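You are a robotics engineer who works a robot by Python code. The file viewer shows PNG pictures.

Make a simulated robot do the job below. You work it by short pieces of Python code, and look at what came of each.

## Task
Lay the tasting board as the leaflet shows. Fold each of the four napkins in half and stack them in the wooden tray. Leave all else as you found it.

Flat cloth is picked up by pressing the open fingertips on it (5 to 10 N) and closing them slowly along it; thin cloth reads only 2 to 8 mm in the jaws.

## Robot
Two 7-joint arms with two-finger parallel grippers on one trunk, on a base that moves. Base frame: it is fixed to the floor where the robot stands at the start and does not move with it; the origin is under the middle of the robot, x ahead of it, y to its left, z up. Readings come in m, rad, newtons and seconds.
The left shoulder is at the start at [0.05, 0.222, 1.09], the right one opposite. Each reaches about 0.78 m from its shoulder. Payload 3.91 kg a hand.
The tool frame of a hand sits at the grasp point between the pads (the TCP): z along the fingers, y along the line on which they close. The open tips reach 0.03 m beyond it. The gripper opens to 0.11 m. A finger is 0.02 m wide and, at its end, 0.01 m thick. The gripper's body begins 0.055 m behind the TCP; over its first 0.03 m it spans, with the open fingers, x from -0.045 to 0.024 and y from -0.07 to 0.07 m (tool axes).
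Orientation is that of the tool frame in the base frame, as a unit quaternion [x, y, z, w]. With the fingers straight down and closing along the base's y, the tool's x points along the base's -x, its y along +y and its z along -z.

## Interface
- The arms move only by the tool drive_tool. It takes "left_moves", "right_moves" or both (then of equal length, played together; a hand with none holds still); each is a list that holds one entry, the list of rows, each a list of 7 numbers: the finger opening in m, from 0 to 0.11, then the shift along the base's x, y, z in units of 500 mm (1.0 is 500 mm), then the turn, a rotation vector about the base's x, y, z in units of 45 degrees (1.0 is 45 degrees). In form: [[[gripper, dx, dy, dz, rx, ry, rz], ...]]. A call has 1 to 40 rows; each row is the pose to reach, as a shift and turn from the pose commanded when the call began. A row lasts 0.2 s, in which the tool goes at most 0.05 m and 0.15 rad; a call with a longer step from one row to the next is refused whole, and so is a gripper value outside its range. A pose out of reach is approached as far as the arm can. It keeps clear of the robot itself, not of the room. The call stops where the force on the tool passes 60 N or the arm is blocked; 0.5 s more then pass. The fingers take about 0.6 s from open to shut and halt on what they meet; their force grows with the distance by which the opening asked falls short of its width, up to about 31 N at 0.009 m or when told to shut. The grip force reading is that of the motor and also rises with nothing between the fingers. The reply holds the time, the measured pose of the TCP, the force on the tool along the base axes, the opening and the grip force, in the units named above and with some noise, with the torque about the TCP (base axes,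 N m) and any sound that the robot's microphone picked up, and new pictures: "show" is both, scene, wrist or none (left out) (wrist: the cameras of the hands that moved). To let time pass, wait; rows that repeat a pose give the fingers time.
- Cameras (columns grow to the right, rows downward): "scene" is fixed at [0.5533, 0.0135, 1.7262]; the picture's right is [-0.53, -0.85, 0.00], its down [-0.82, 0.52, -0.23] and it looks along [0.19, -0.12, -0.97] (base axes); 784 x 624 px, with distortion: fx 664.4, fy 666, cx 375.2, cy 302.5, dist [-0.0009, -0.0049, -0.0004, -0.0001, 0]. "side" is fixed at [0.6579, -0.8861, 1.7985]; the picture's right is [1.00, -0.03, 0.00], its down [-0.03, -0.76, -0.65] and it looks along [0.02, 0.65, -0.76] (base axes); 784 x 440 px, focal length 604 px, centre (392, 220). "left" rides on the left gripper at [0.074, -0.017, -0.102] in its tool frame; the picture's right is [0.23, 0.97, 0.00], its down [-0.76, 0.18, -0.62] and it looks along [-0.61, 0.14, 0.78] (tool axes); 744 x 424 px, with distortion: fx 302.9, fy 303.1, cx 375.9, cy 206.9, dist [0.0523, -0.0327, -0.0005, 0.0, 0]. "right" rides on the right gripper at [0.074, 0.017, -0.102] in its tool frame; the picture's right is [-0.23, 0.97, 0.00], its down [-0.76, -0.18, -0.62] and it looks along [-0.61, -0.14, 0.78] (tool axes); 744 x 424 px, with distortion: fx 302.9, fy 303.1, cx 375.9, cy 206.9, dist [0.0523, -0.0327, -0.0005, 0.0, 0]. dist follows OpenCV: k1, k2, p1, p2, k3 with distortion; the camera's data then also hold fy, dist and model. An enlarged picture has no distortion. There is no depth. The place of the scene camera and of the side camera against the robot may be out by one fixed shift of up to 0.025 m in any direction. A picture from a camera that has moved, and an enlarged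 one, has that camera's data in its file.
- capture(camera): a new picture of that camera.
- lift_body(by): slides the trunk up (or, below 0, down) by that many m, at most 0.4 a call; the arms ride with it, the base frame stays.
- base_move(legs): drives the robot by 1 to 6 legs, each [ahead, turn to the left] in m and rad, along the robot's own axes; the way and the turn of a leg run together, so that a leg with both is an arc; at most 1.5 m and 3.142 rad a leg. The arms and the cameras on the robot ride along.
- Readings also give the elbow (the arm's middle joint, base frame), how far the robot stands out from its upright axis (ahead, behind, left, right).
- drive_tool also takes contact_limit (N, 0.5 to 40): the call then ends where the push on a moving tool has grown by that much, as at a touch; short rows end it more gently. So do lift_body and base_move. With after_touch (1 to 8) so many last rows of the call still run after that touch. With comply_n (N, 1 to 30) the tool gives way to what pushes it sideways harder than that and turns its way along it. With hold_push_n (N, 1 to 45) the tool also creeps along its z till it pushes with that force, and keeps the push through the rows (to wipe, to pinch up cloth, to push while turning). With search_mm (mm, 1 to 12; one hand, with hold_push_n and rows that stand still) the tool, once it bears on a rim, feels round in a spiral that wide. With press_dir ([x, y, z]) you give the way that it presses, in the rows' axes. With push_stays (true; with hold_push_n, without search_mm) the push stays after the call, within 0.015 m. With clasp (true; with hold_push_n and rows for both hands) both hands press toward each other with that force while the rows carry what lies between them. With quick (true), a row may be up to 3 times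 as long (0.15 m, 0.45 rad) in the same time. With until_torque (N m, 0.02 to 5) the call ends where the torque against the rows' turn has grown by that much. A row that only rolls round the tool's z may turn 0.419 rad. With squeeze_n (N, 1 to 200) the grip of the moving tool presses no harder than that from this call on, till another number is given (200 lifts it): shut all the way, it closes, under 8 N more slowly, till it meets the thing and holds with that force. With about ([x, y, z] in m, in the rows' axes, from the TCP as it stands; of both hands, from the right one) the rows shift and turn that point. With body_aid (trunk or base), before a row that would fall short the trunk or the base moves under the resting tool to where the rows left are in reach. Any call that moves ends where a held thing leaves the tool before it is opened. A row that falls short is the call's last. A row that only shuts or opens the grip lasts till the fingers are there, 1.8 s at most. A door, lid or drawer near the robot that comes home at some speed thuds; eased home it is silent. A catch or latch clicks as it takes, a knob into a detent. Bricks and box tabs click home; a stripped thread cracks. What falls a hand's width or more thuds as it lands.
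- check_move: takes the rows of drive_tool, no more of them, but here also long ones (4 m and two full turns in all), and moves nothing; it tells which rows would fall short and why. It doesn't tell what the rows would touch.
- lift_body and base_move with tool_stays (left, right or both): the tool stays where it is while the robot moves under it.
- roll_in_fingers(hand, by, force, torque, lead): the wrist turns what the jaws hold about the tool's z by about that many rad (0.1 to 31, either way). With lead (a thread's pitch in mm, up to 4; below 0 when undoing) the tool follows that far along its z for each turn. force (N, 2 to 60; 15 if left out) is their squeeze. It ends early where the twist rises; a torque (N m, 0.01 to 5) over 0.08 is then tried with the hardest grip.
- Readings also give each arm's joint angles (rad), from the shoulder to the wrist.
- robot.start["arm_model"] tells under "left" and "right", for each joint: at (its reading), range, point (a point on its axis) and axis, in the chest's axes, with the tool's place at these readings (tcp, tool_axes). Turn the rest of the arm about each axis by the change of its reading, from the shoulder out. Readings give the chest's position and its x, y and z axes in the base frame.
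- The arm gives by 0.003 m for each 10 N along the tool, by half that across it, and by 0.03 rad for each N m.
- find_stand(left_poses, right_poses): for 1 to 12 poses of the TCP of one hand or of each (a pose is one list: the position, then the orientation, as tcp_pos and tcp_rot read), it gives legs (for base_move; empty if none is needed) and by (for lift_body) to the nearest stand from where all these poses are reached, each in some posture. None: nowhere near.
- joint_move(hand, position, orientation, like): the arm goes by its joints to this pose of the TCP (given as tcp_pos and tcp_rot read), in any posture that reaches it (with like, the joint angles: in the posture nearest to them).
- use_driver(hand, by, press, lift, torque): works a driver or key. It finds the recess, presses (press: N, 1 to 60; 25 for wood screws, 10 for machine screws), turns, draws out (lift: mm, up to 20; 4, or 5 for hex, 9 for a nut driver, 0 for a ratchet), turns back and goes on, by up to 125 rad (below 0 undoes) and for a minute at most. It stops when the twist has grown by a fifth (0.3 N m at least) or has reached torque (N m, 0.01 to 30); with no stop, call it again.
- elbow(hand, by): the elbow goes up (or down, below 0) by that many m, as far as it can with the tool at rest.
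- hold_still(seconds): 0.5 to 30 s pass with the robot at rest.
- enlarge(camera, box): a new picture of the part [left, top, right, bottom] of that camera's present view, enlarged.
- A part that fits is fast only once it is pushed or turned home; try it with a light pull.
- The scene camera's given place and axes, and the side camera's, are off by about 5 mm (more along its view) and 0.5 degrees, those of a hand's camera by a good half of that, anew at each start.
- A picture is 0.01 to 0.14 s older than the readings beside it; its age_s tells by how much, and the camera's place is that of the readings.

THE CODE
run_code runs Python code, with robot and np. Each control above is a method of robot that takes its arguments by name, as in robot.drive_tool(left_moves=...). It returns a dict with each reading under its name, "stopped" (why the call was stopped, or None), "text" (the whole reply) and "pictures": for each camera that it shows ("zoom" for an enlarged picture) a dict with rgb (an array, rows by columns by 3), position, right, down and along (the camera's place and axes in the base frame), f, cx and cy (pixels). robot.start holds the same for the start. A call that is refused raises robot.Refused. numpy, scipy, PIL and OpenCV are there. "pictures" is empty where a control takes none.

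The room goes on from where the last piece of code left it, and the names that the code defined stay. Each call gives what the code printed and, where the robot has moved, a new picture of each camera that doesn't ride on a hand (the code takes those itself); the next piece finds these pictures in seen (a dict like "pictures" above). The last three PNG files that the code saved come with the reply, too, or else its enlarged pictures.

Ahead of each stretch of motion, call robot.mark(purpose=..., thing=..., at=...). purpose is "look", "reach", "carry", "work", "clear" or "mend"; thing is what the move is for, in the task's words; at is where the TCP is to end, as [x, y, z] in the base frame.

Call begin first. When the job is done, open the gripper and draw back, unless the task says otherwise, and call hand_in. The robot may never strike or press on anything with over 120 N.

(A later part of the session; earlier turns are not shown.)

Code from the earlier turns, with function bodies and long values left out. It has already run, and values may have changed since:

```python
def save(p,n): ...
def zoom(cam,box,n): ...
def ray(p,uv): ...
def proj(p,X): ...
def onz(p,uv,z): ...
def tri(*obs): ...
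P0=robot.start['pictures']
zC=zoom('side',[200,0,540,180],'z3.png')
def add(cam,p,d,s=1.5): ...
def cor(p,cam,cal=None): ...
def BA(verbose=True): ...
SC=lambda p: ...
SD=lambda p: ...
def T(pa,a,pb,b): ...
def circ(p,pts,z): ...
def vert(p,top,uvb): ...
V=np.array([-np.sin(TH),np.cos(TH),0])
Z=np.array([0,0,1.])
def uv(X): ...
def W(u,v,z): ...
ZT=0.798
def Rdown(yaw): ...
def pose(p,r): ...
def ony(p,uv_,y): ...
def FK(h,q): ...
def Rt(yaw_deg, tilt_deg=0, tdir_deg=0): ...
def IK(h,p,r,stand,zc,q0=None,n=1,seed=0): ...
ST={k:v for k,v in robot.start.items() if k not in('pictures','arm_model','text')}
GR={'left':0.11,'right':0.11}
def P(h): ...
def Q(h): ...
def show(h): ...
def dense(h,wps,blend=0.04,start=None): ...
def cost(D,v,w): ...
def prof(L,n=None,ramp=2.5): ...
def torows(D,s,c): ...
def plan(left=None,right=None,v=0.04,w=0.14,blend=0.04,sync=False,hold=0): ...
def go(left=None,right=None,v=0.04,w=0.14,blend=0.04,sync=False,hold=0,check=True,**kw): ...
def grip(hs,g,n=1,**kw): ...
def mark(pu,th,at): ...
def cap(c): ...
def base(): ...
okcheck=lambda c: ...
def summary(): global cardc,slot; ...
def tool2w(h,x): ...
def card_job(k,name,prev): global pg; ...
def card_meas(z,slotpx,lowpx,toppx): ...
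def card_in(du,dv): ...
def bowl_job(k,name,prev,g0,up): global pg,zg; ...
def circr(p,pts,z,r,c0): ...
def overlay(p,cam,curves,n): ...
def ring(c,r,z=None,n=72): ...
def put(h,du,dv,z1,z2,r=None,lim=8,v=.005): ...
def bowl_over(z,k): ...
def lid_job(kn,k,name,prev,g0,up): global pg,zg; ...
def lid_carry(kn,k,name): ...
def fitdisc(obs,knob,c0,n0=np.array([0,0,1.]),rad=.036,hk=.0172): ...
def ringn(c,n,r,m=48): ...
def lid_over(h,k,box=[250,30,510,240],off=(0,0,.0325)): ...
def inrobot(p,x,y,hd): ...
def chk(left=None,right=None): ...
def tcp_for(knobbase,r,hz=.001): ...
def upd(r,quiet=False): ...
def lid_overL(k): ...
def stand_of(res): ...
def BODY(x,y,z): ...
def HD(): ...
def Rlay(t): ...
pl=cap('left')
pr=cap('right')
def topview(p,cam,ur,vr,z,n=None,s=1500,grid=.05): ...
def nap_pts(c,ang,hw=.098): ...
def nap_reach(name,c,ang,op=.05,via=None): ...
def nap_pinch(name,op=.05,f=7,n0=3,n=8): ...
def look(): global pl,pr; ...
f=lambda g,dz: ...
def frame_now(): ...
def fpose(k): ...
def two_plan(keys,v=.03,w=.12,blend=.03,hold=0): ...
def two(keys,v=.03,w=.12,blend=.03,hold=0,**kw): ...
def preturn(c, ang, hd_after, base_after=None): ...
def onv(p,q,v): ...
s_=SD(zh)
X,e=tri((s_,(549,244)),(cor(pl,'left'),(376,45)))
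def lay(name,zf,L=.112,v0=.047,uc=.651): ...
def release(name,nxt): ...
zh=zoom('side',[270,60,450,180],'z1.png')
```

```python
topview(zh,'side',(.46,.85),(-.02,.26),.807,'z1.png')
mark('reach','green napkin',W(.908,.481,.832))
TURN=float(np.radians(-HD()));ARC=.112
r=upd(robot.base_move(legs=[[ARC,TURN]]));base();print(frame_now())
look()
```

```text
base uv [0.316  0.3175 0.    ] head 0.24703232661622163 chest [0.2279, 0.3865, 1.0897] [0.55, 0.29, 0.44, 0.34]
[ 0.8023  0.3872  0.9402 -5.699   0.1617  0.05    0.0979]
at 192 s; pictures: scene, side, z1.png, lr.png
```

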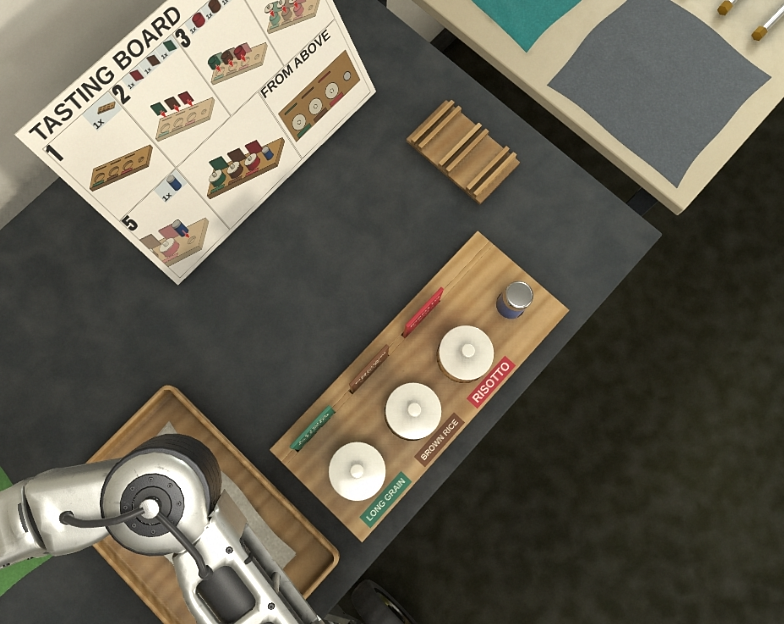

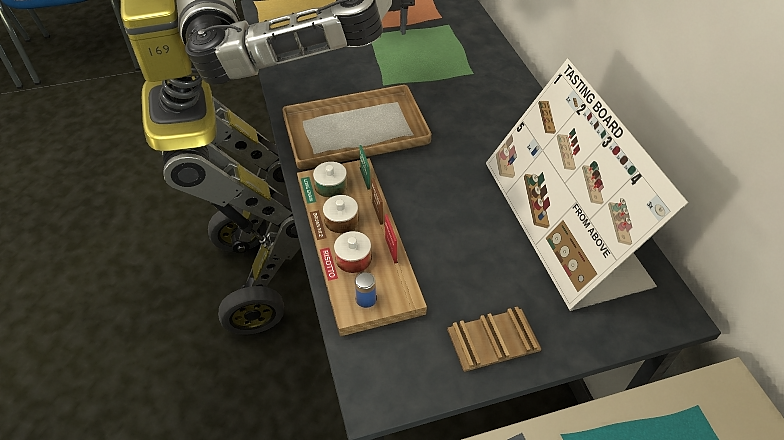

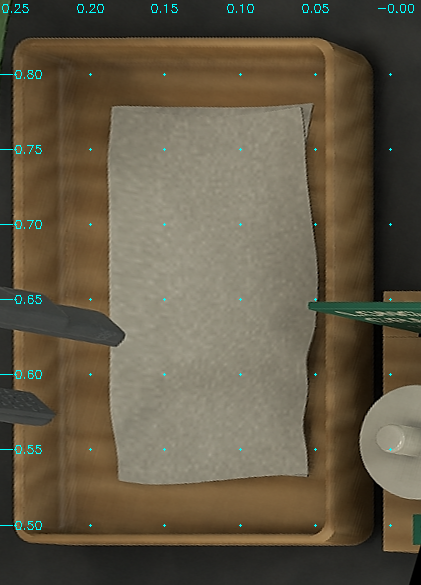

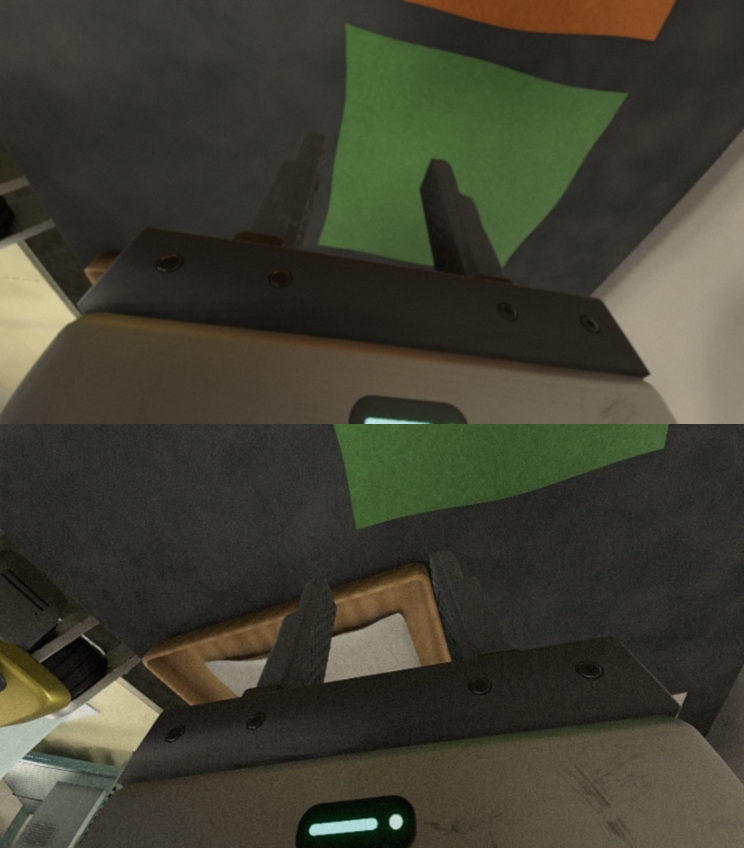

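```python
cl,cr=cor(pl,'left'),cor(pr,'right')
print([uv(onz(cl,q,ZT+.001))[:2] for q in((346,24),(628,93),(654,40))],[uv(onz(cr,q,ZT+.001))[:2] for q in((357,105),(664,24))])
def nap_reach(name,c,ang,op=.05):
    a,b,rr=nap_pts(c,ang)
    mark('reach',name,a+Z*.8312)
    go(left=[(a+Z*.885,rr,op),(a+Z*.8335,rr,op)],right=[(b+Z*.885,rr,op),(b+Z*.8335,rr,op)],sync=True,blend=.035)
def nap_pinch(name,op=.05,F=9):
    mark('work',name+' (pinch at its middle line)',P('left'))
    rows=[[op,0,0,0,0,0,0]]*7
    r=upd(robot.drive_tool(left_moves=[rows],right_moves=[rows],hold_push_n=F,push_stays=True));show('left');show('right')
    assert min(ST['left_contact_force'][2],ST['right_contact_force'][2])>6.5
    rows=[[float(g),0,0,0,0,0,0] for g in np.linspace(op,0,11)[1:]]+[[0.0,0,0,0,0,0,0]]*2
    r=upd(robot.drive_tool(left_moves=[rows],right_moves=[rows],hold_push_n=F))
    GR['left']=GR['right']=0.0;show('left');show('right');return r
nap_reach('green napkin',(.9015,.383),-3.9)
r=nap_pinch('green napkin');look()
```

```text
[array([0.7835, 0.5228]), array([1.034, 0.503]), array([1.0283, 0.5446])] [array([0.7659, 0.2736]), array([1.0167, 0.2529])]
left uvz [0.9083 0.4811 0.8333] F [-1.5  1.3  1.6] tq [-0.05 -0.23 -0.17] w 0.0507 gf 0.0 q [1.398, 0.314, -1.447, 0.864, 1.4, -1.515, -1.096] t 193.8
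right uvz [0.895  0.2852 0.8332] F [ 0.2  0.5 -1.4] tq [-0.02  0.1  -0.04] w 0.0511 gf 0.1 q [1.508, -0.005, -1.747, 0.695, -1.478, 1.408, -0.799] t 193.8
left uvz [0.9076 0.4809 0.8311] F [-2.5  1.2  8.8] tq [ 0.11 -0.07 -0.15] w 0.0481 gf 1.5 q [1.393, 0.305, -1.449, 0.855, 1.393, -1.513, -1.101] t 195.7
right uvz [0.8942 0.2853 0.8313] F [-2.  -2.7 10.5] tq [ 0.03  0.14 -0.08] w 0.0488 gf 2.5 q [1.501, -0.014, -1.747, 0.677, -1.478, 1.408, -0.806] t 195.7
left uvz [0.9071 0.4807 0.8311] F [-3.9 -0.2  7.6] tq [ 0.21 -0.25 -0.22] w 0.0 gf 24.2 q [1.389, 0.311, -1.442, 0.859, 1.395, -1.511, -1.101] t 200.5
right uvz [0.8938 0.2861 0.8313] F [-3.2  0.1  8.2] tq [-0.01 -0.23 -0.17] w 0.0019 gf 31.2 q [1.501, -0.012, -1.747, 0.682, -1.478, 1.407, -0.806] t 200.5
at 201 s; pictures: scene, side, lr.png
```

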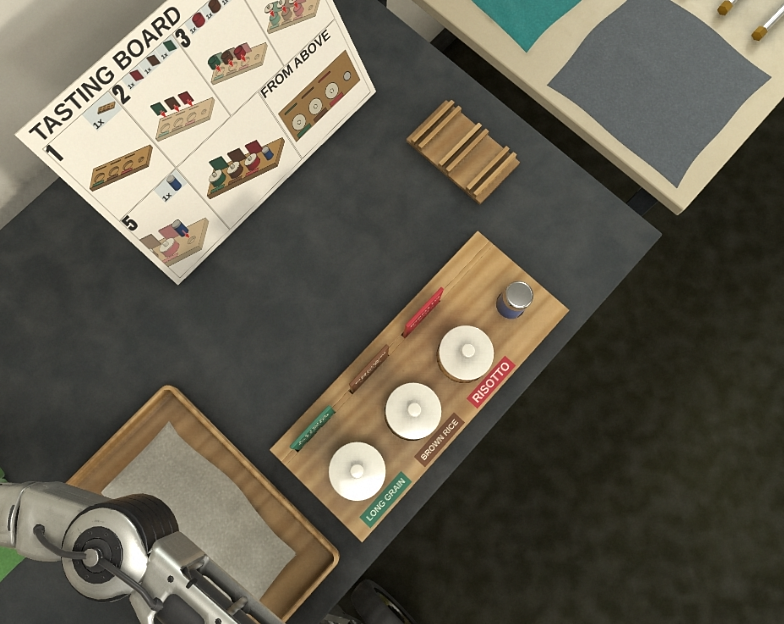

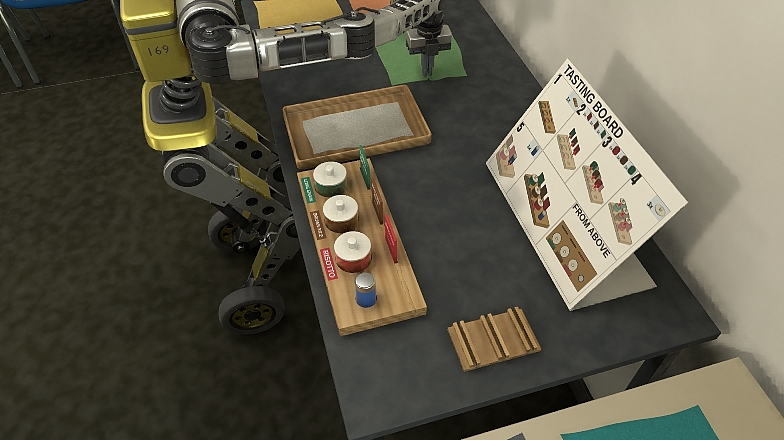

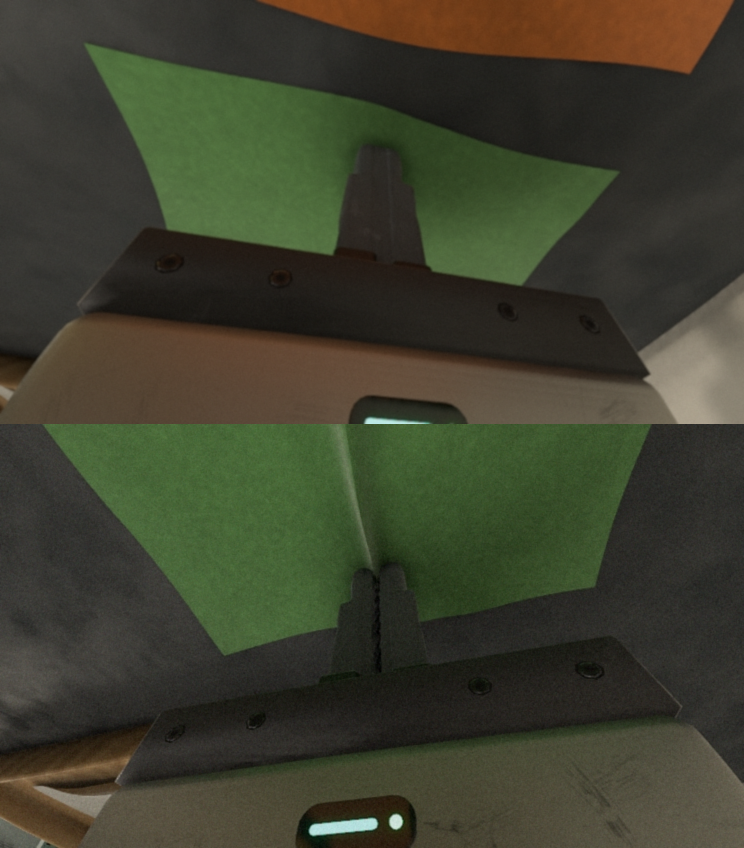

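```python
def press_close(h,op=.05,F=9,n0=6):
    r=upd(robot.drive_tool(**{h+'_moves':[[f(op,0)]*n0]},hold_push_n=F,push_stays=True));show(h)
    rows=[f(float(g),0) for g in np.linspace(op,0,11)[1:]]+[f(0,0)]*2
    r=upd(robot.drive_tool(**{h+'_moves':[rows]},hold_push_n=F));GR[h]=0.0;show(h);return r
mark('mend','green napkin (left pinch)',P('left'))
r=upd(robot.drive_tool(left_moves=[[f(0,.006),f(.03,.006),f(.05,.006),f(.05,.004)]]));show('left')
r=press_close('left');look()
```

```text
left uvz [0.9075 0.4808 0.8313] F [-2.2  0.   2.5] tq [ 0.18 -0.29 -0.17] w 0.05 gf 0.6 q [1.389, 0.312, -1.44, 0.864, 1.391, -1.511, -1.098] t 201.8
left uvz [0.9075 0.4808 0.8312] F [-2.4  0.1  8.8] tq [ 0.18 -0.11 -0.16] w 0.05 gf 0.3 q [1.389, 0.309, -1.438, 0.855, 1.391, -1.513, -1.105] t 203.1
left uvz [0.9081 0.4806 0.8311] F [-2.6  1.5  7.6] tq [-0.   -0.49 -0.18] w 0.0022 gf 17.8 q [1.388, 0.311, -1.436, 0.862, 1.382, -1.51, -1.093] t 207.5
at 208 s; pictures: scene, side, lr.png
```

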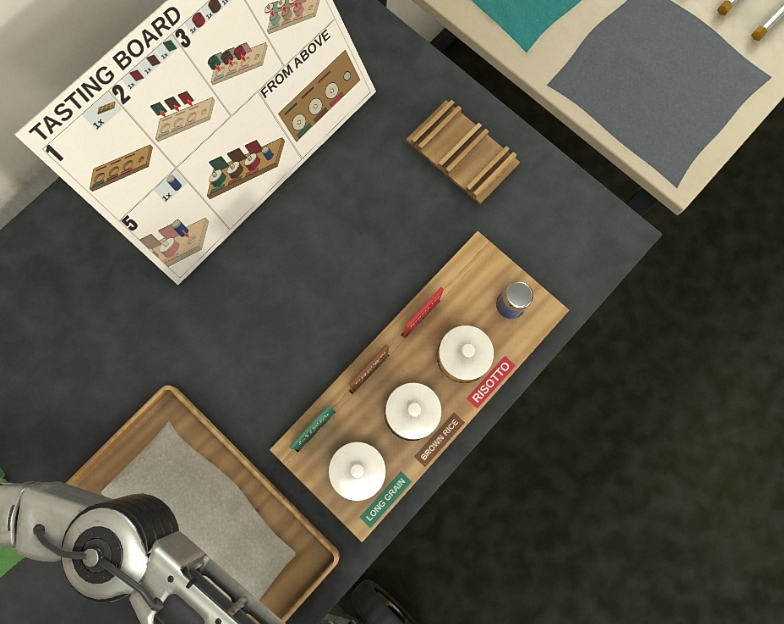

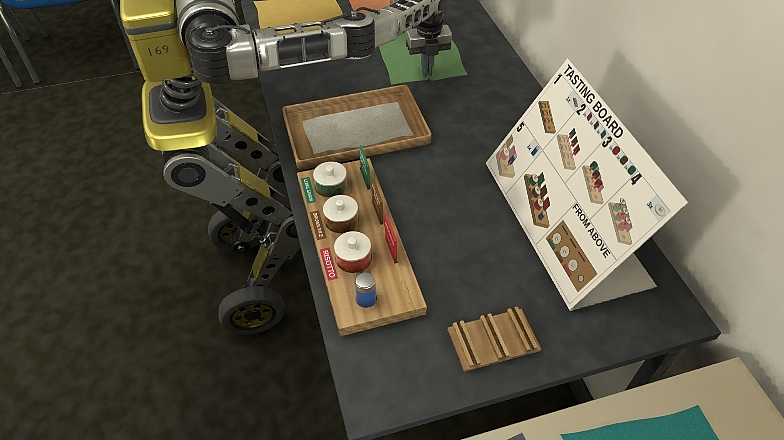

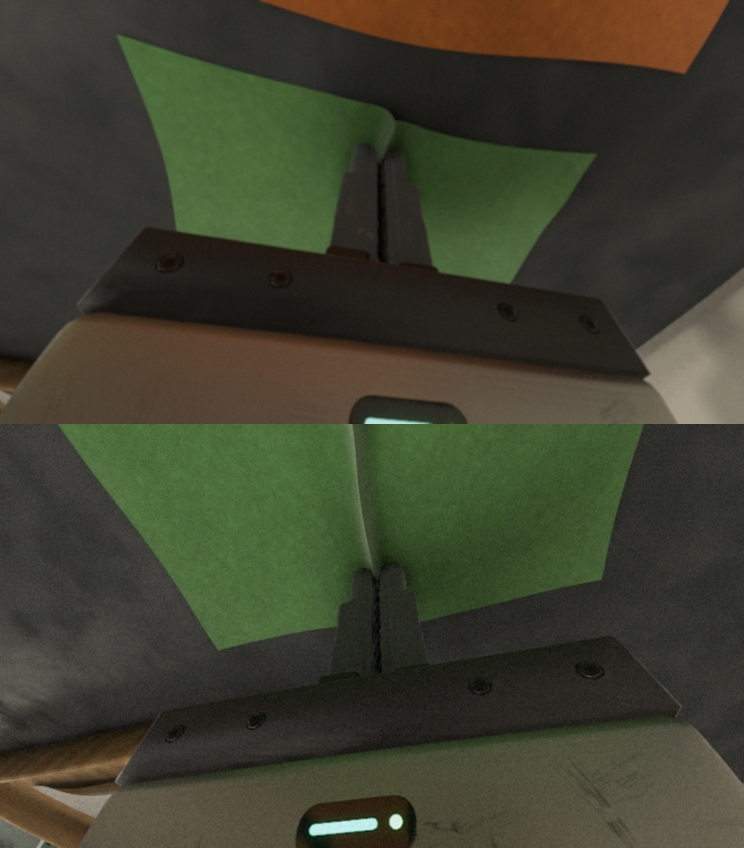

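```python
k0=frame_now();print(k0)
c,a=preturn((.652,.075),-90,-36.3,(.212,.353));print(c,a)
mark('work','green napkin (lift so that it folds in half)',fpose([c[0],c[1],.96,a,5,0,k0[6]])['left'][0])
r=two([(k0[0]-.01,k0[1],.93),(c[0],c[1],.962,a,5)],v=.025,blend=.04)
assert min(ST['left_grip_width'],ST['right_grip_width'])>.001 and not r['stopped']
plO=cap('left')
mark('carry','green napkin to the tray',W(.75,.075,.985))
r=upd(robot.base_move(legs=[[-ARC,float(np.radians(-36.3-HD()))]]));base();print(frame_now())
look();zh=zoom('side',[270,40,450,180],'z1.png')
```

```text
[ 0.9012  0.3834  0.7992 -4.2263  0.4984  0.      0.0975]
[0.8347 0.356 ] -53.452967673383775
left uvz [0.9112 0.4163 0.9887] F [-2.7  1.3  2.5] tq [-0.13 -0.23 -0.36] w 0.0022 gf 17.5 q [1.632, 0.185, -1.326, 0.813, 1.464, -1.721, -1.874] t 211.0
right uvz [0.7555 0.2992 0.9877] F [ 0.4 -0.2 -1. ] tq [ 0.15 -0.13 -0.31] w 0.0019 gf 31.0 q [1.869, 0.253, -1.676, 1.56, -1.347, 1.599, 0.654] t 211.0
frame [  0.8348   0.3556   0.9563 -53.0016   4.5133   0.       0.0974]
base uv [0.2142 0.3516 0.    ] head -35.84930876662564 chest [0.1182, 0.3931, 1.0937] [0.66, 0.29, 0.33, 0.34]
[  0.6552   0.0797   0.9566 -88.8025   4.4885   0.       0.0974]
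at 215 s; pictures: scene, side, lr.png, z1.png
```

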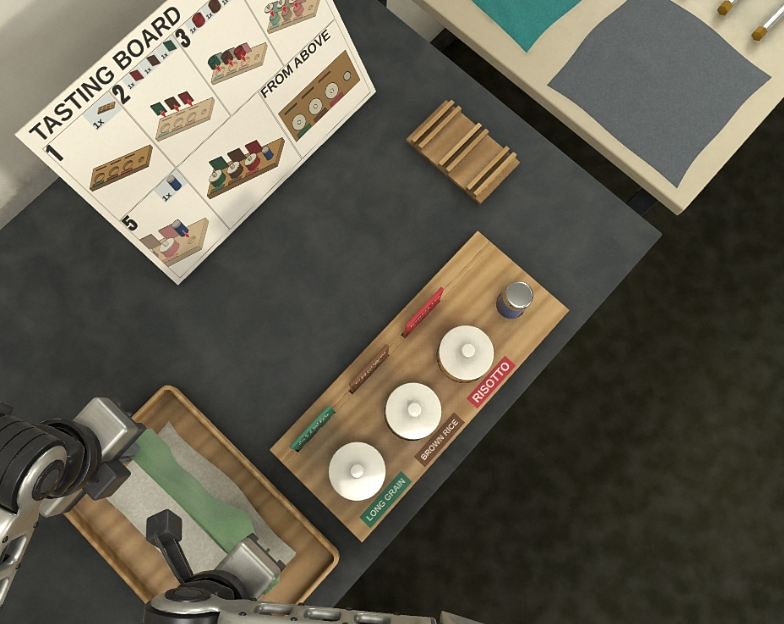

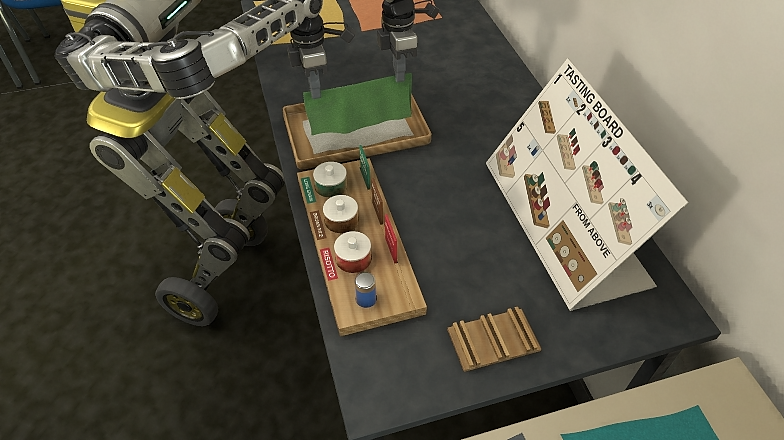

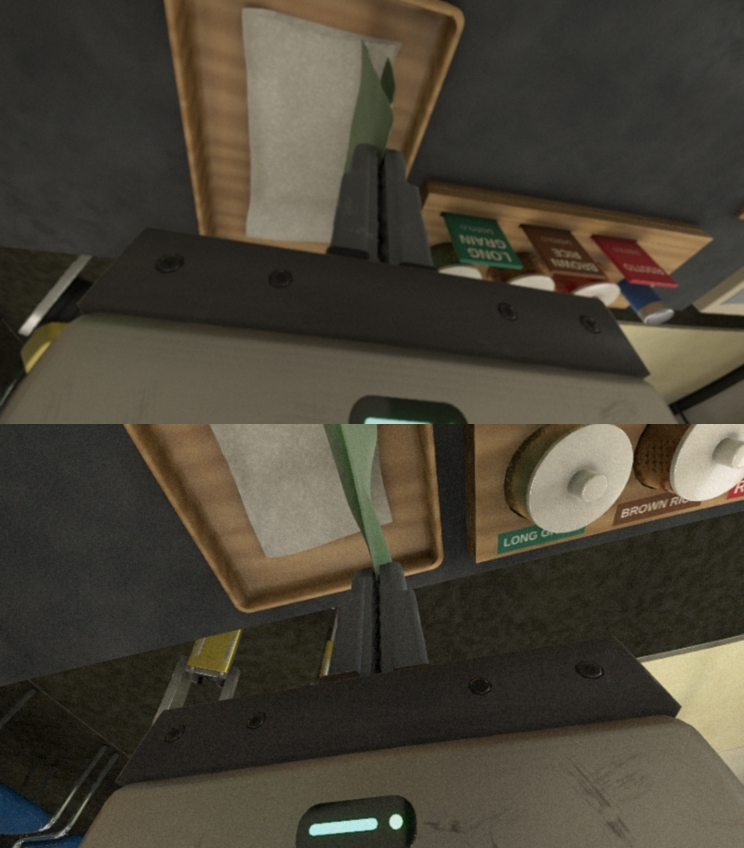

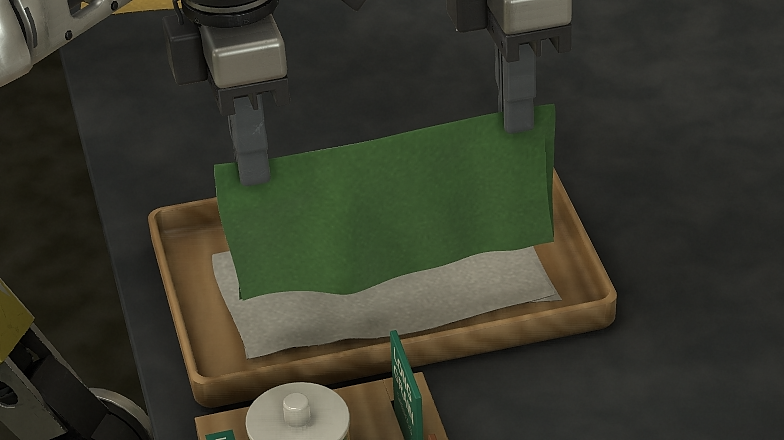

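```python
def lay(name,zf,L=.111,v0=.054,uc=.651):
    keys=[(uc,v0-.001,zf+L+.012,-90,5),(uc,v0+.022,zf+L-.016,-90,9),(uc,v0+.057,zf+L-.047,-90,17),(uc,v0+.091,zf+L-.079,-90,26),(uc,v0+L+.001,zf+.013,-90,32)]
    mark('carry',name+' (lay it in the tray)',fpose(list(keys[-1])+[0,.097])['left'][0])
    return two(keys,v=.016,w=.08,blend=[.012,.015,.02,.015])
r=lay('green napkin',.808)
zh=zoom('side',[270,60,450,180],'z1.png');look()
```

```text
left uvz [0.748  0.183  0.8484] F [-2.8  0.9  1.9] tq [ 0.02 -0.26 -0.11] w 0.0022 gf 17.9 q [1.121, 0.841, -1.211, 1.613, 1.419, -1.054, -1.836] t 218.5
right uvz [0.5533 0.1832 0.8479] F [-0.9  0.   0.6] tq [ 0.28 -0.23 -0.18] w 0.0019 gf 30.8 q [1.707, -0.288, -1.977, 1.473, -1.641, 1.642, 1.117] t 218.5
frame [  0.6507   0.1661   0.821  -90.0569  31.953    0.       0.0973]
at 218 s; pictures: scene, side, z1.png, lr.png
```

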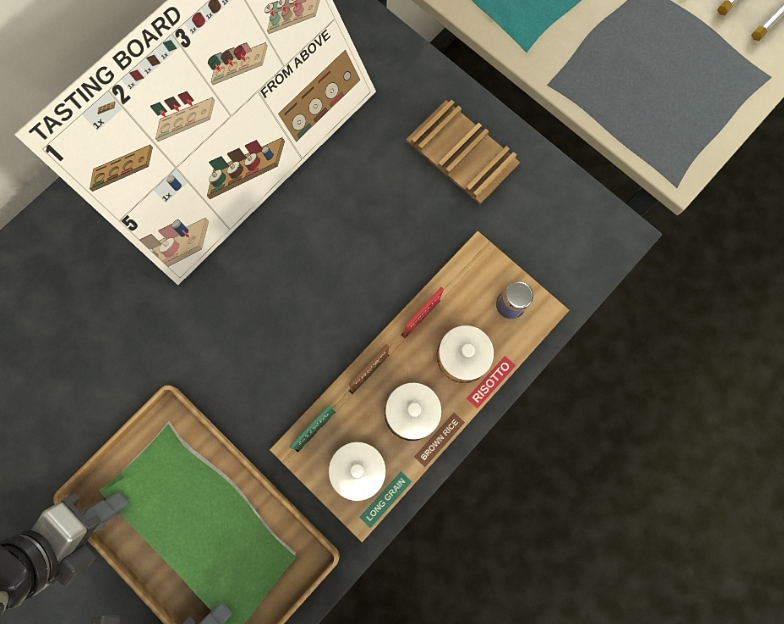

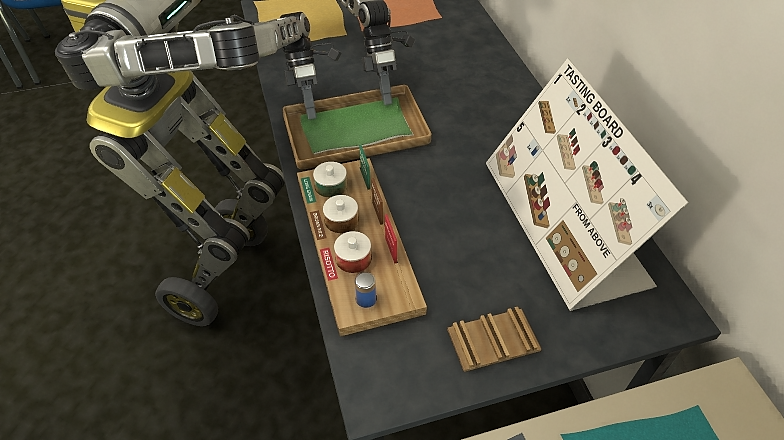

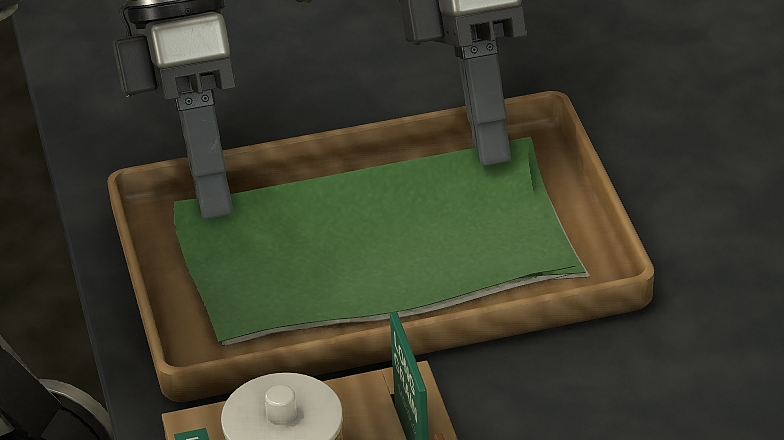

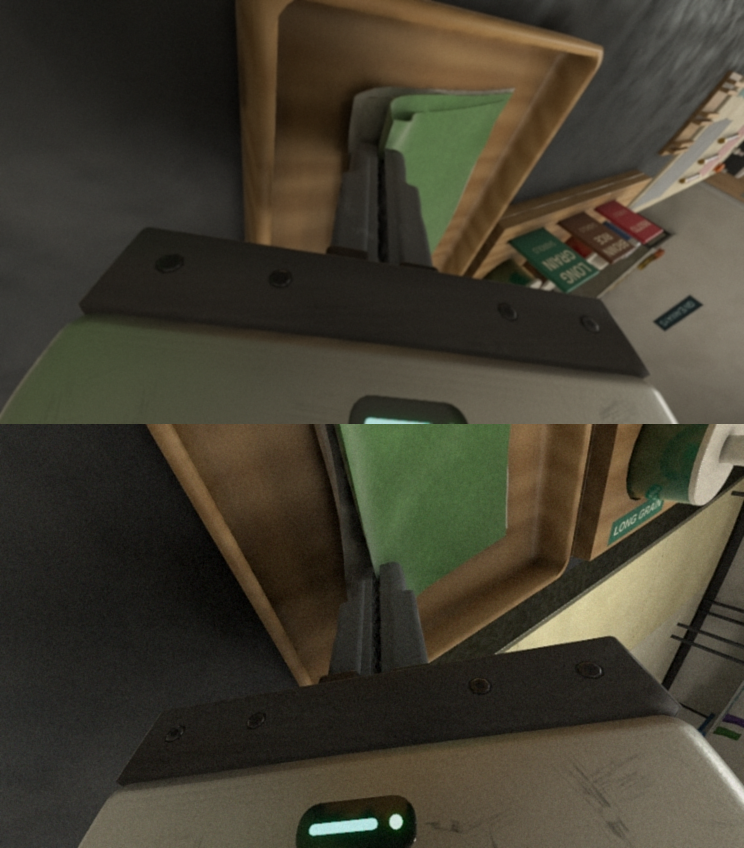

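```python
c,a=preturn((.608,.660),-3.3,32.);print(c,a)
r=release('green napkin',(c[0],c[1],.93,a,0,.05,.098))
mark('reach','yellow napkin',W(.617,.765,.832))
r=upd(robot.base_move(legs=[[0.0,float(np.radians(32-HD()))]]));base();print(frame_now())
look();zh=zoom('side',[270,60,450,180],'z1.png')
```

```text
[0.6473 0.1013] -71.14930876662564
left uvz [0.7397 0.1333 0.9625] F [-1.8  1.5  1.6] tq [-0.18 -0.37 -0.35] w 0.0503 gf 0.0 q [1.546, 0.356, -1.307, 1.124, 1.435, -1.791, -1.442] t 221.7
right uvz [0.554  0.0696 0.9626] F [-0.3  1.8 -0.8] tq [-0.31  0.05 -0.24] w 0.0503 gf 0.0 q [1.758, 0.318, -1.621, 1.58, -1.396, 1.583, 0.302] t 221.7
frame [  0.6469   0.1014   0.9306 -71.0411  -0.0437   0.05     0.0983]
base uv [0.2101 0.3506 0.    ] head 33.87965490079554 chest [0.1183, 0.3931, 1.0941] [0.62, 0.29, 0.38, 0.35]
[ 0.6002  0.6692  0.9303 -1.8873  0.1075  0.05    0.0982]
at 225 s; pictures: scene, side, lr.png, z1.png
```

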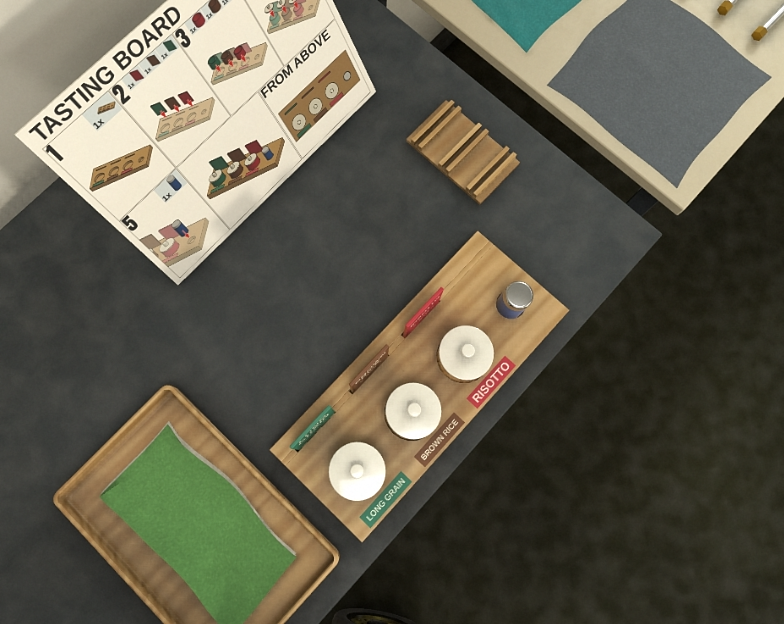

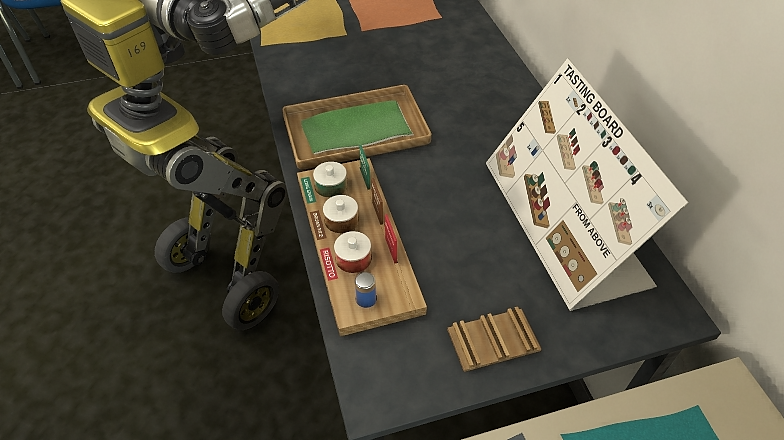

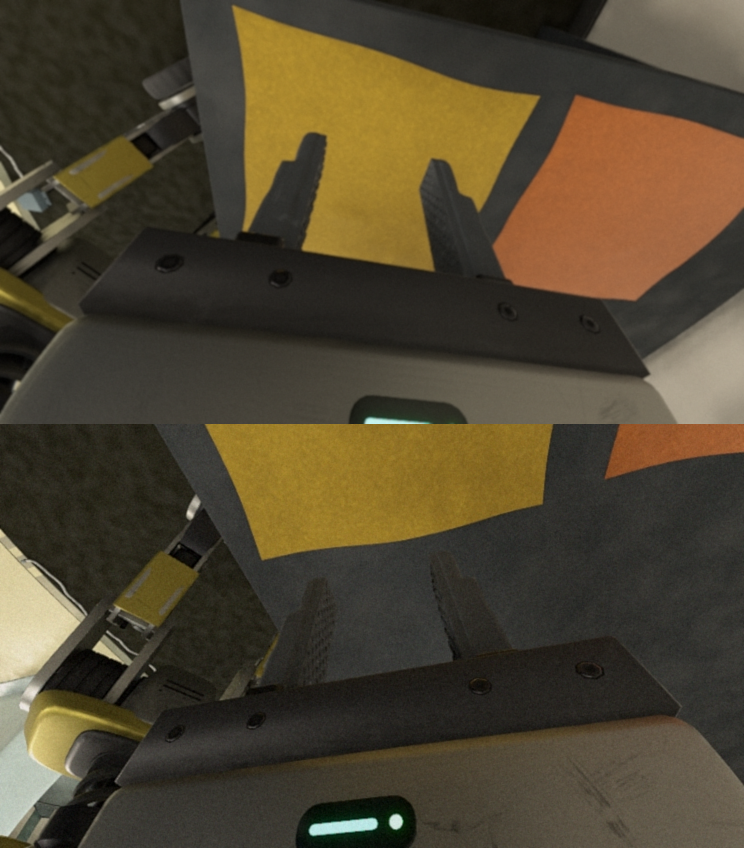

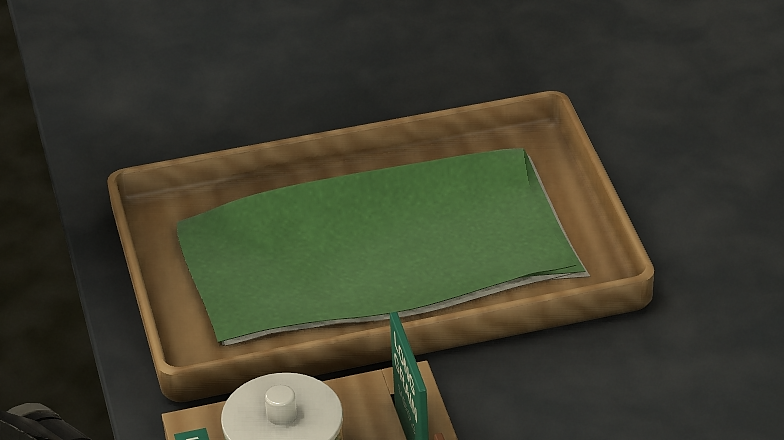

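```python
cl,cr=cor(pl,'left'),cor(pr,'right');zc_=ZT+.001
Y=dict(NL=uv(onz(cl,(232,5),zc_)),FL=uv(onz(cl,(540,96),zc_)),NR=uv(onz(cr,(262,136),zc_)),FR=uv(onz(cr,(543,80),zc_)))
O=dict(NL=uv(onz(cl,(575,95),zc_)),FL=np.array([1.026,.7957,zc_]),NR=uv(onz(cr,(605,56),zc_)),FR=uv(onz(cl,(635,301),zc_)))
def midline(N):
    a=(N['NL']+N['FL'])/2;b=(N['NR']+N['FR'])/2;d=a-b;return ((a+b)/2)[:2],np.degrees(np.arctan2(-d[0],d[1]))
print(Y,midline(Y));print(O,midline(O))
topview(pl,'left',(.44,1.08),(.5,.84),zc_,'z1.png',s=1200);_=topview(pr,'right',(.44,1.08),(.45,.7),zc_,'z2.png',s=1200)
```

```text
{'NL': array([0.4911, 0.801 , 0.799 ]), 'FL': array([0.7432, 0.7847, 0.799 ]), 'NR': array([0.4776, 0.5508, 0.799 ]), 'FR': array([0.7301, 0.5345, 0.799 ])} (array([0.6105, 0.6678]), np.float64(-3.044747517178102))
{'NL': array([0.7718, 0.7909, 0.799 ]), 'FL': array([1.026 , 0.7957, 0.799 ]), 'NR': array([0.7764, 0.5408, 0.799 ]), 'FR': array([1.0292, 0.5412, 0.799 ])} (array([0.9008, 0.6671]), np.float64(0.887728918244387))
at 225 s; pictures: z1.png, z2.png
```

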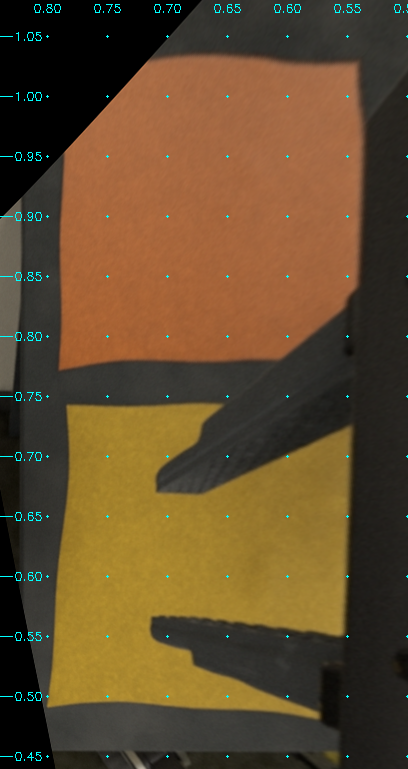

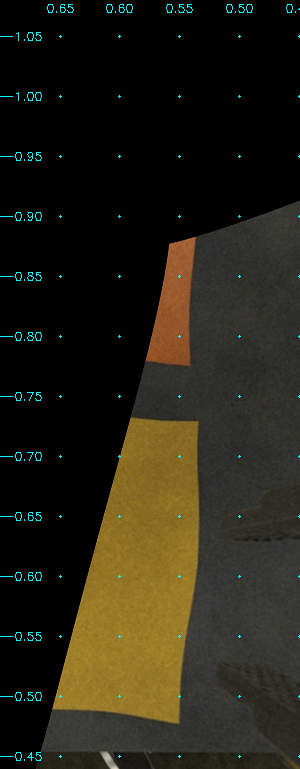

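```python
nap_reach('yellow napkin',(.612,.6635),-3.1)
mark('work','yellow napkin (pinch at its middle line)',P('right'))
r=press_close('right')
if ST['right_grip_width']>.001 and ST['right_gripper_force']>10:
    r=press_close('left')
look()
```

```text
left uvz [0.6167 0.7616 0.8335] F [-1.7 -2.8  1.7] tq [ 0.47 -0.18 -0.3 ] w 0.0503 gf 0.1 q [1.332, 0.3, -1.363, 1.037, 1.304, -1.567, -1.494] t 226.7
right uvz [0.607  0.566  0.8335] F [-0.  -0.5  1.1] tq [ 0.13  0.11 -0.15] w 0.0503 gf 0.0 q [1.536, 0.332, -1.758, 1.567, -1.6, 1.372, 0.309] t 226.7
right uvz [0.607  0.5658 0.8313] F [-0.8 -2.3  8.9] tq [ 0.03 -0.1  -0.16] w 0.0503 gf 0.1 q [1.532, 0.33, -1.759, 1.564, -1.606, 1.368, 0.309] t 228.1
right uvz [0.6065 0.5664 0.8313] F [-1.   1.2  9.9] tq [ 0.12 -0.19 -0.19] w 0.0019 gf 31.1 q [1.531, 0.332, -1.758, 1.569, -1.611, 1.363, 0.319] t 232.7
left uvz [0.617  0.7617 0.8311] F [-2.1 -1.6  8.2] tq [ 0.32 -0.13 -0.33] w 0.0503 gf 0.5 q [1.326, 0.295, -1.363, 1.026, 1.297, -1.562, -1.499] t 234.1
left uvz [0.6172 0.7615 0.8311] F [-0.6  0.7  8.7] tq [ 0.21 -0.05 -0.31] w 0.0022 gf 16.1 q [1.323, 0.298, -1.358, 1.035, 1.292, -1.56, -1.496] t 243.3
at 243 s; pictures: scene, side, lr.png
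```

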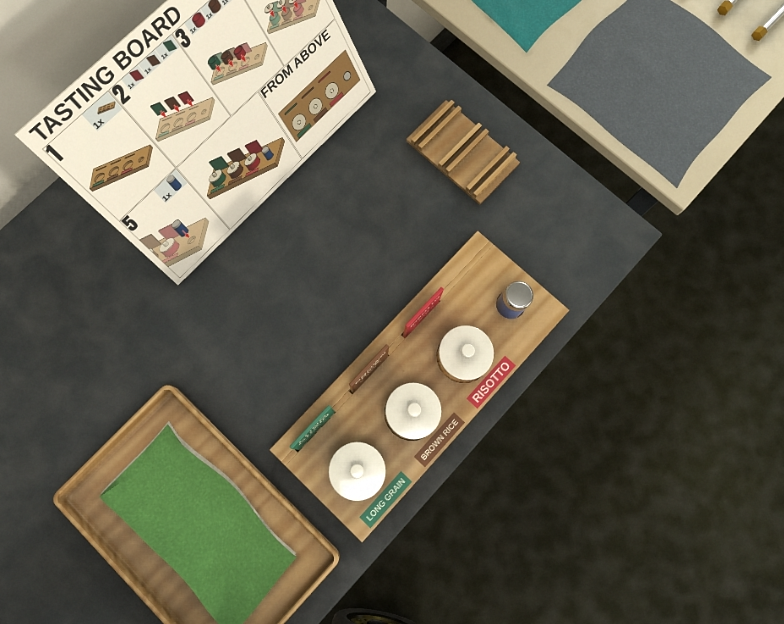

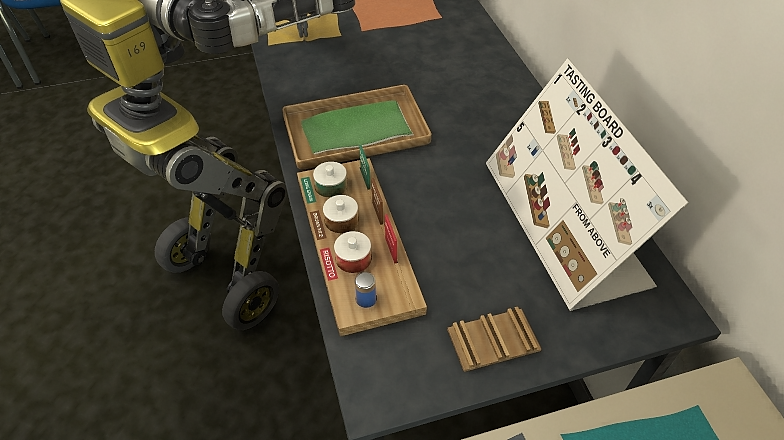

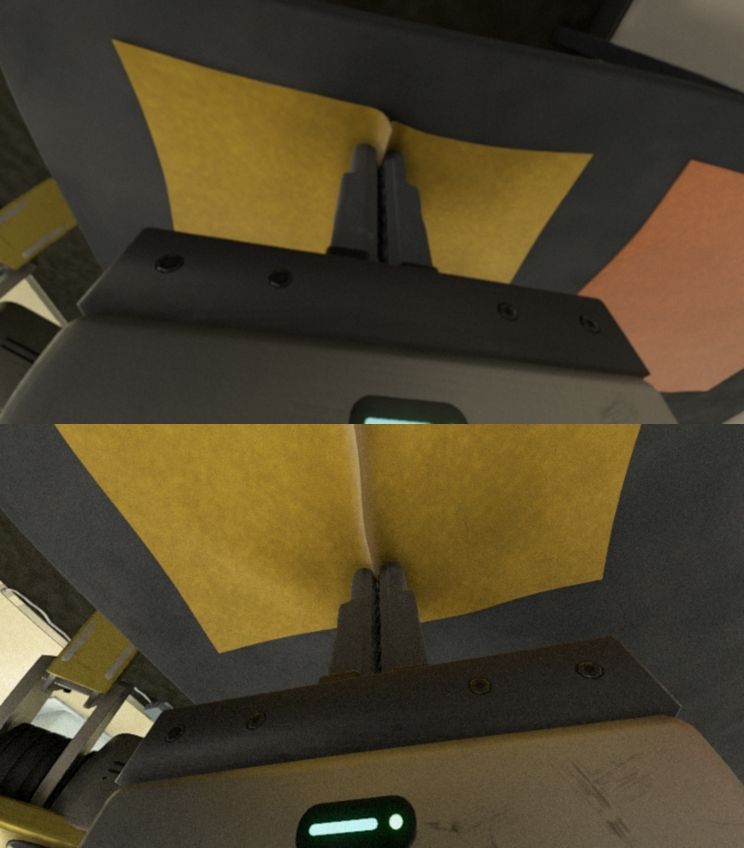

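```python
k0=frame_now();print(k0)
c,a=preturn((.652,.075),-90,-36.3);print(c,a)
mark('work','yellow napkin (lift so that it folds in half)',fpose([c[0],c[1],.96,a,5,0,k0[6]])['left'][0])
r=two([(k0[0],k0[1],.93),(c[0],c[1],.962,a,5)],v=.025,blend=.04)
assert min(ST['left_grip_width'],ST['right_grip_width'])>.001 and not r['stopped']
mark('carry','yellow napkin to the tray',W(.75,.075,.985))
r=upd(robot.base_move(legs=[[0.0,float(np.radians(-36.3-HD()))]]));base();print(frame_now())
look();zh=zoom('side',[270,40,450,180],'z1.png')
```

```text
[ 0.612   0.6642  0.7993 -3.2216  0.5145  0.      0.0976]
[0.6205 0.6717] -19.82034509920446
left uvz [0.6505 0.7645 0.9892] F [-3.6 -0.5  1.9] tq [ 0.11 -0.37 -0.32] w 0.0022 gf 15.9 q [1.593, 0.187, -1.232, 0.826, 1.377, -1.763, -1.888] t 245.8
right uvz [0.5849 0.5802 0.9898] F [-0.4 -0.2 -2.1] tq [ 0.08 -0.02 -0.33] w 0.0019 gf 31.6 q [1.82, 0.241, -1.607, 1.548, -1.393, 1.662, 0.658] t 245.8
frame [  0.6201   0.6712   0.9576 -19.4744   4.3904   0.       0.0979]
base uv [0.2063 0.351  0.    ] head -36.76604123883496 chest [0.1182, 0.3932, 1.0941] [0.66, 0.29, 0.33, 0.33]
[  0.6506   0.0746   0.9574 -89.7459   4.3616   0.       0.0977]
at 251 s; pictures: scene, side, lr.png, z1.png
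```

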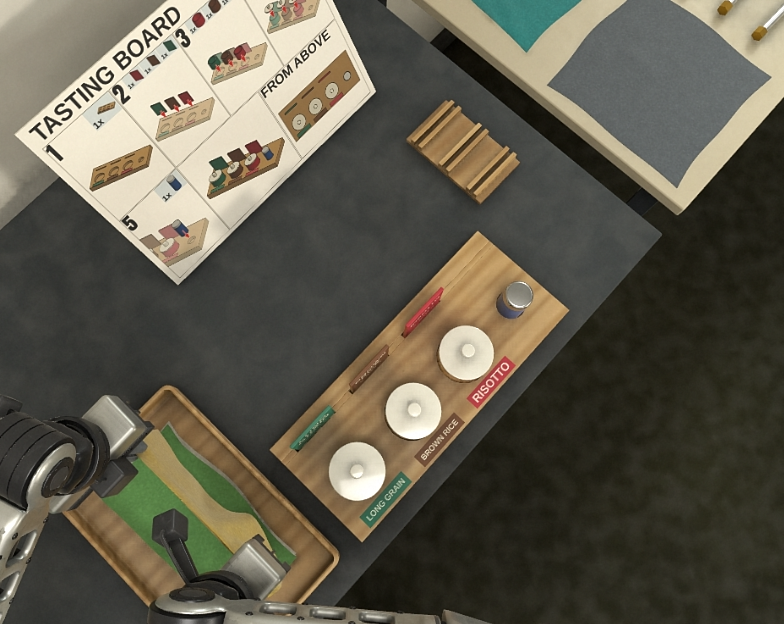

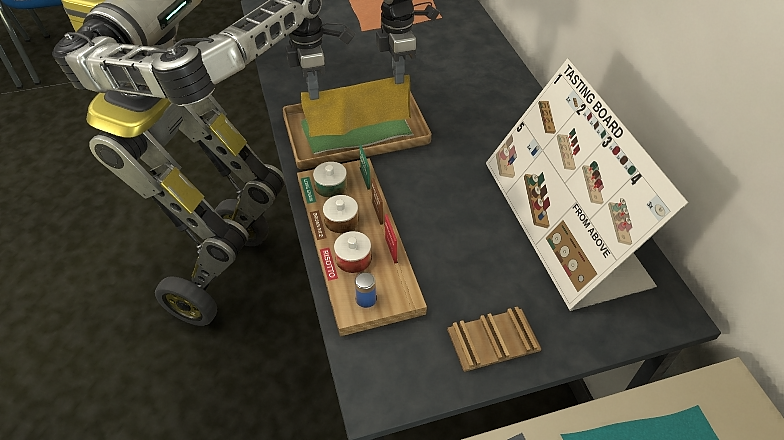

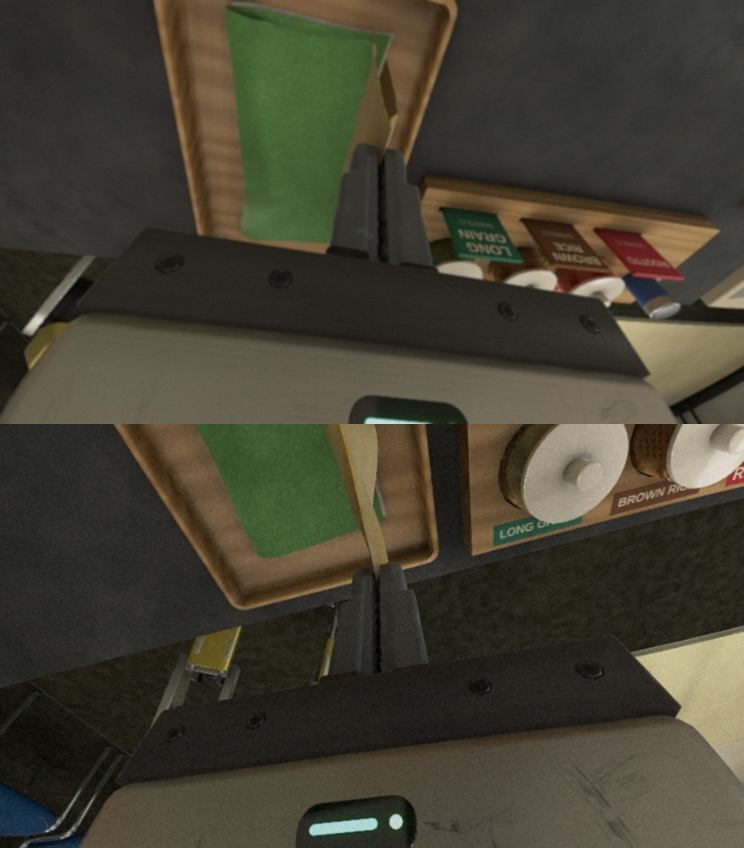

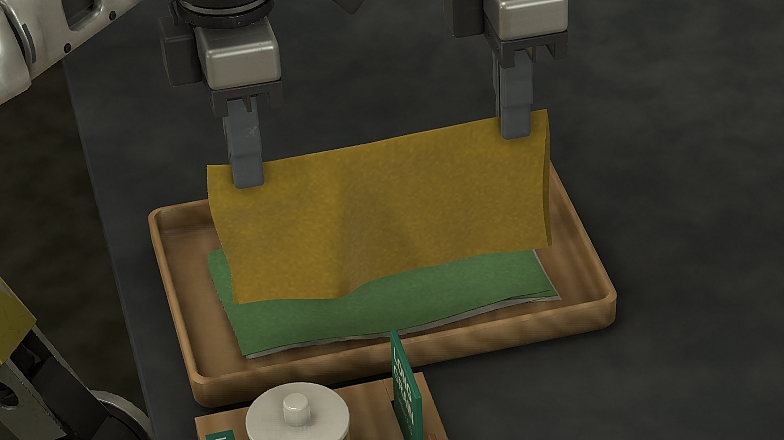

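```python
cl,cr=cor(pl,'left'),cor(pr,'right');sc0=SC(P0['scene']);sd0=SD(P0['side'])
X,e=tri((cl,(227,6)),(sc0,(101.5,494)),(sd0,(395.5,100)));print('far fold corner',uv(X),e)
X,e=tri((cr,(258,132)),(SD(zh),(208,255)));print('near fold corner',uv(X),e)
X,e=tri((cl,(393,33)),(sc0,(170,421)),(SD(zh),(560,300)));print('white open corner',uv(X),e)
_=zoom('left',[200,0,420,125],'z1.png')
```

```text
far fold corner [0.7745 0.1811 0.8172] [0.0017, 0.002, 0.0018]
near fold corner [0.5273 0.1888 0.8009] [0.0005, 0.0005]
white open corner [0.7823 0.0563 0.8014] [0.001, 0.0015, 0.0008]
at 251 s; pictures: z1.png
```

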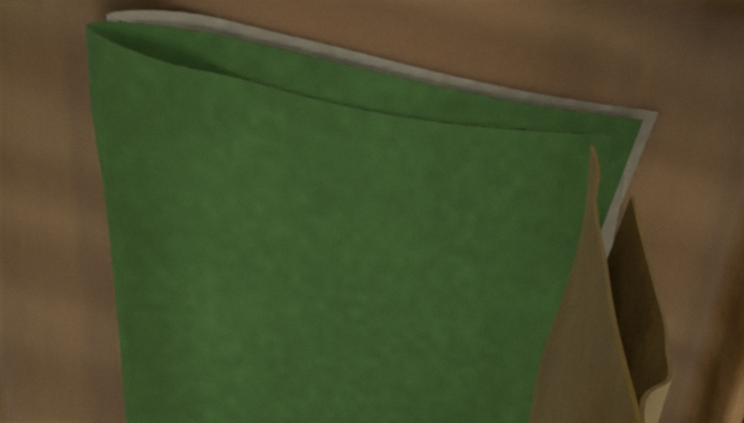

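```python
def lay(name,zf,ze,L=.111,v0=.055,uc=.652,ve=.165):
    x=ze-zf-.013
    keys=[(uc,v0-.001,zf+L+.012,-90,5),(uc,v0+.022,zf+L-.016,-90,9),(uc,v0+.056,zf+L-.047+.2*x,-90,17),(uc,v0+.089,zf+L-.079+.6*x,-90,26),(uc,ve,ze,-90,32)]
    mark('carry',name+' (lay it in the tray)',fpose(list(keys[-1])+[0,.097])['left'][0])
    return two(keys,v=.016,w=.08,blend=[.012,.015,.02,.015])
r=lay('yellow napkin',.809,.830)
zh=zoom('side',[270,60,450,180],'z1.png');look()
```

```text
left uvz [0.7495 0.1818 0.8577] F [-2.1  0.7  1.9] tq [ 0.06 -0.23 -0.13] w 0.0022 gf 15.5 q [1.045, 0.852, -1.08, 1.637, 1.379, -1.122, -1.84] t 254.6
right uvz [0.5545 0.1821 0.8572] F [-1.4  1.8  1.1] tq [-0.19 -0.3  -0.15] w 0.0019 gf 31.4 q [1.677, -0.286, -1.918, 1.457, -1.686, 1.707, 1.086] t 254.6
frame [  0.652    0.1649   0.8304 -90.1241  32.3203   0.       0.0975]
at 255 s; pictures: scene, side, z1.png, lr.png
```

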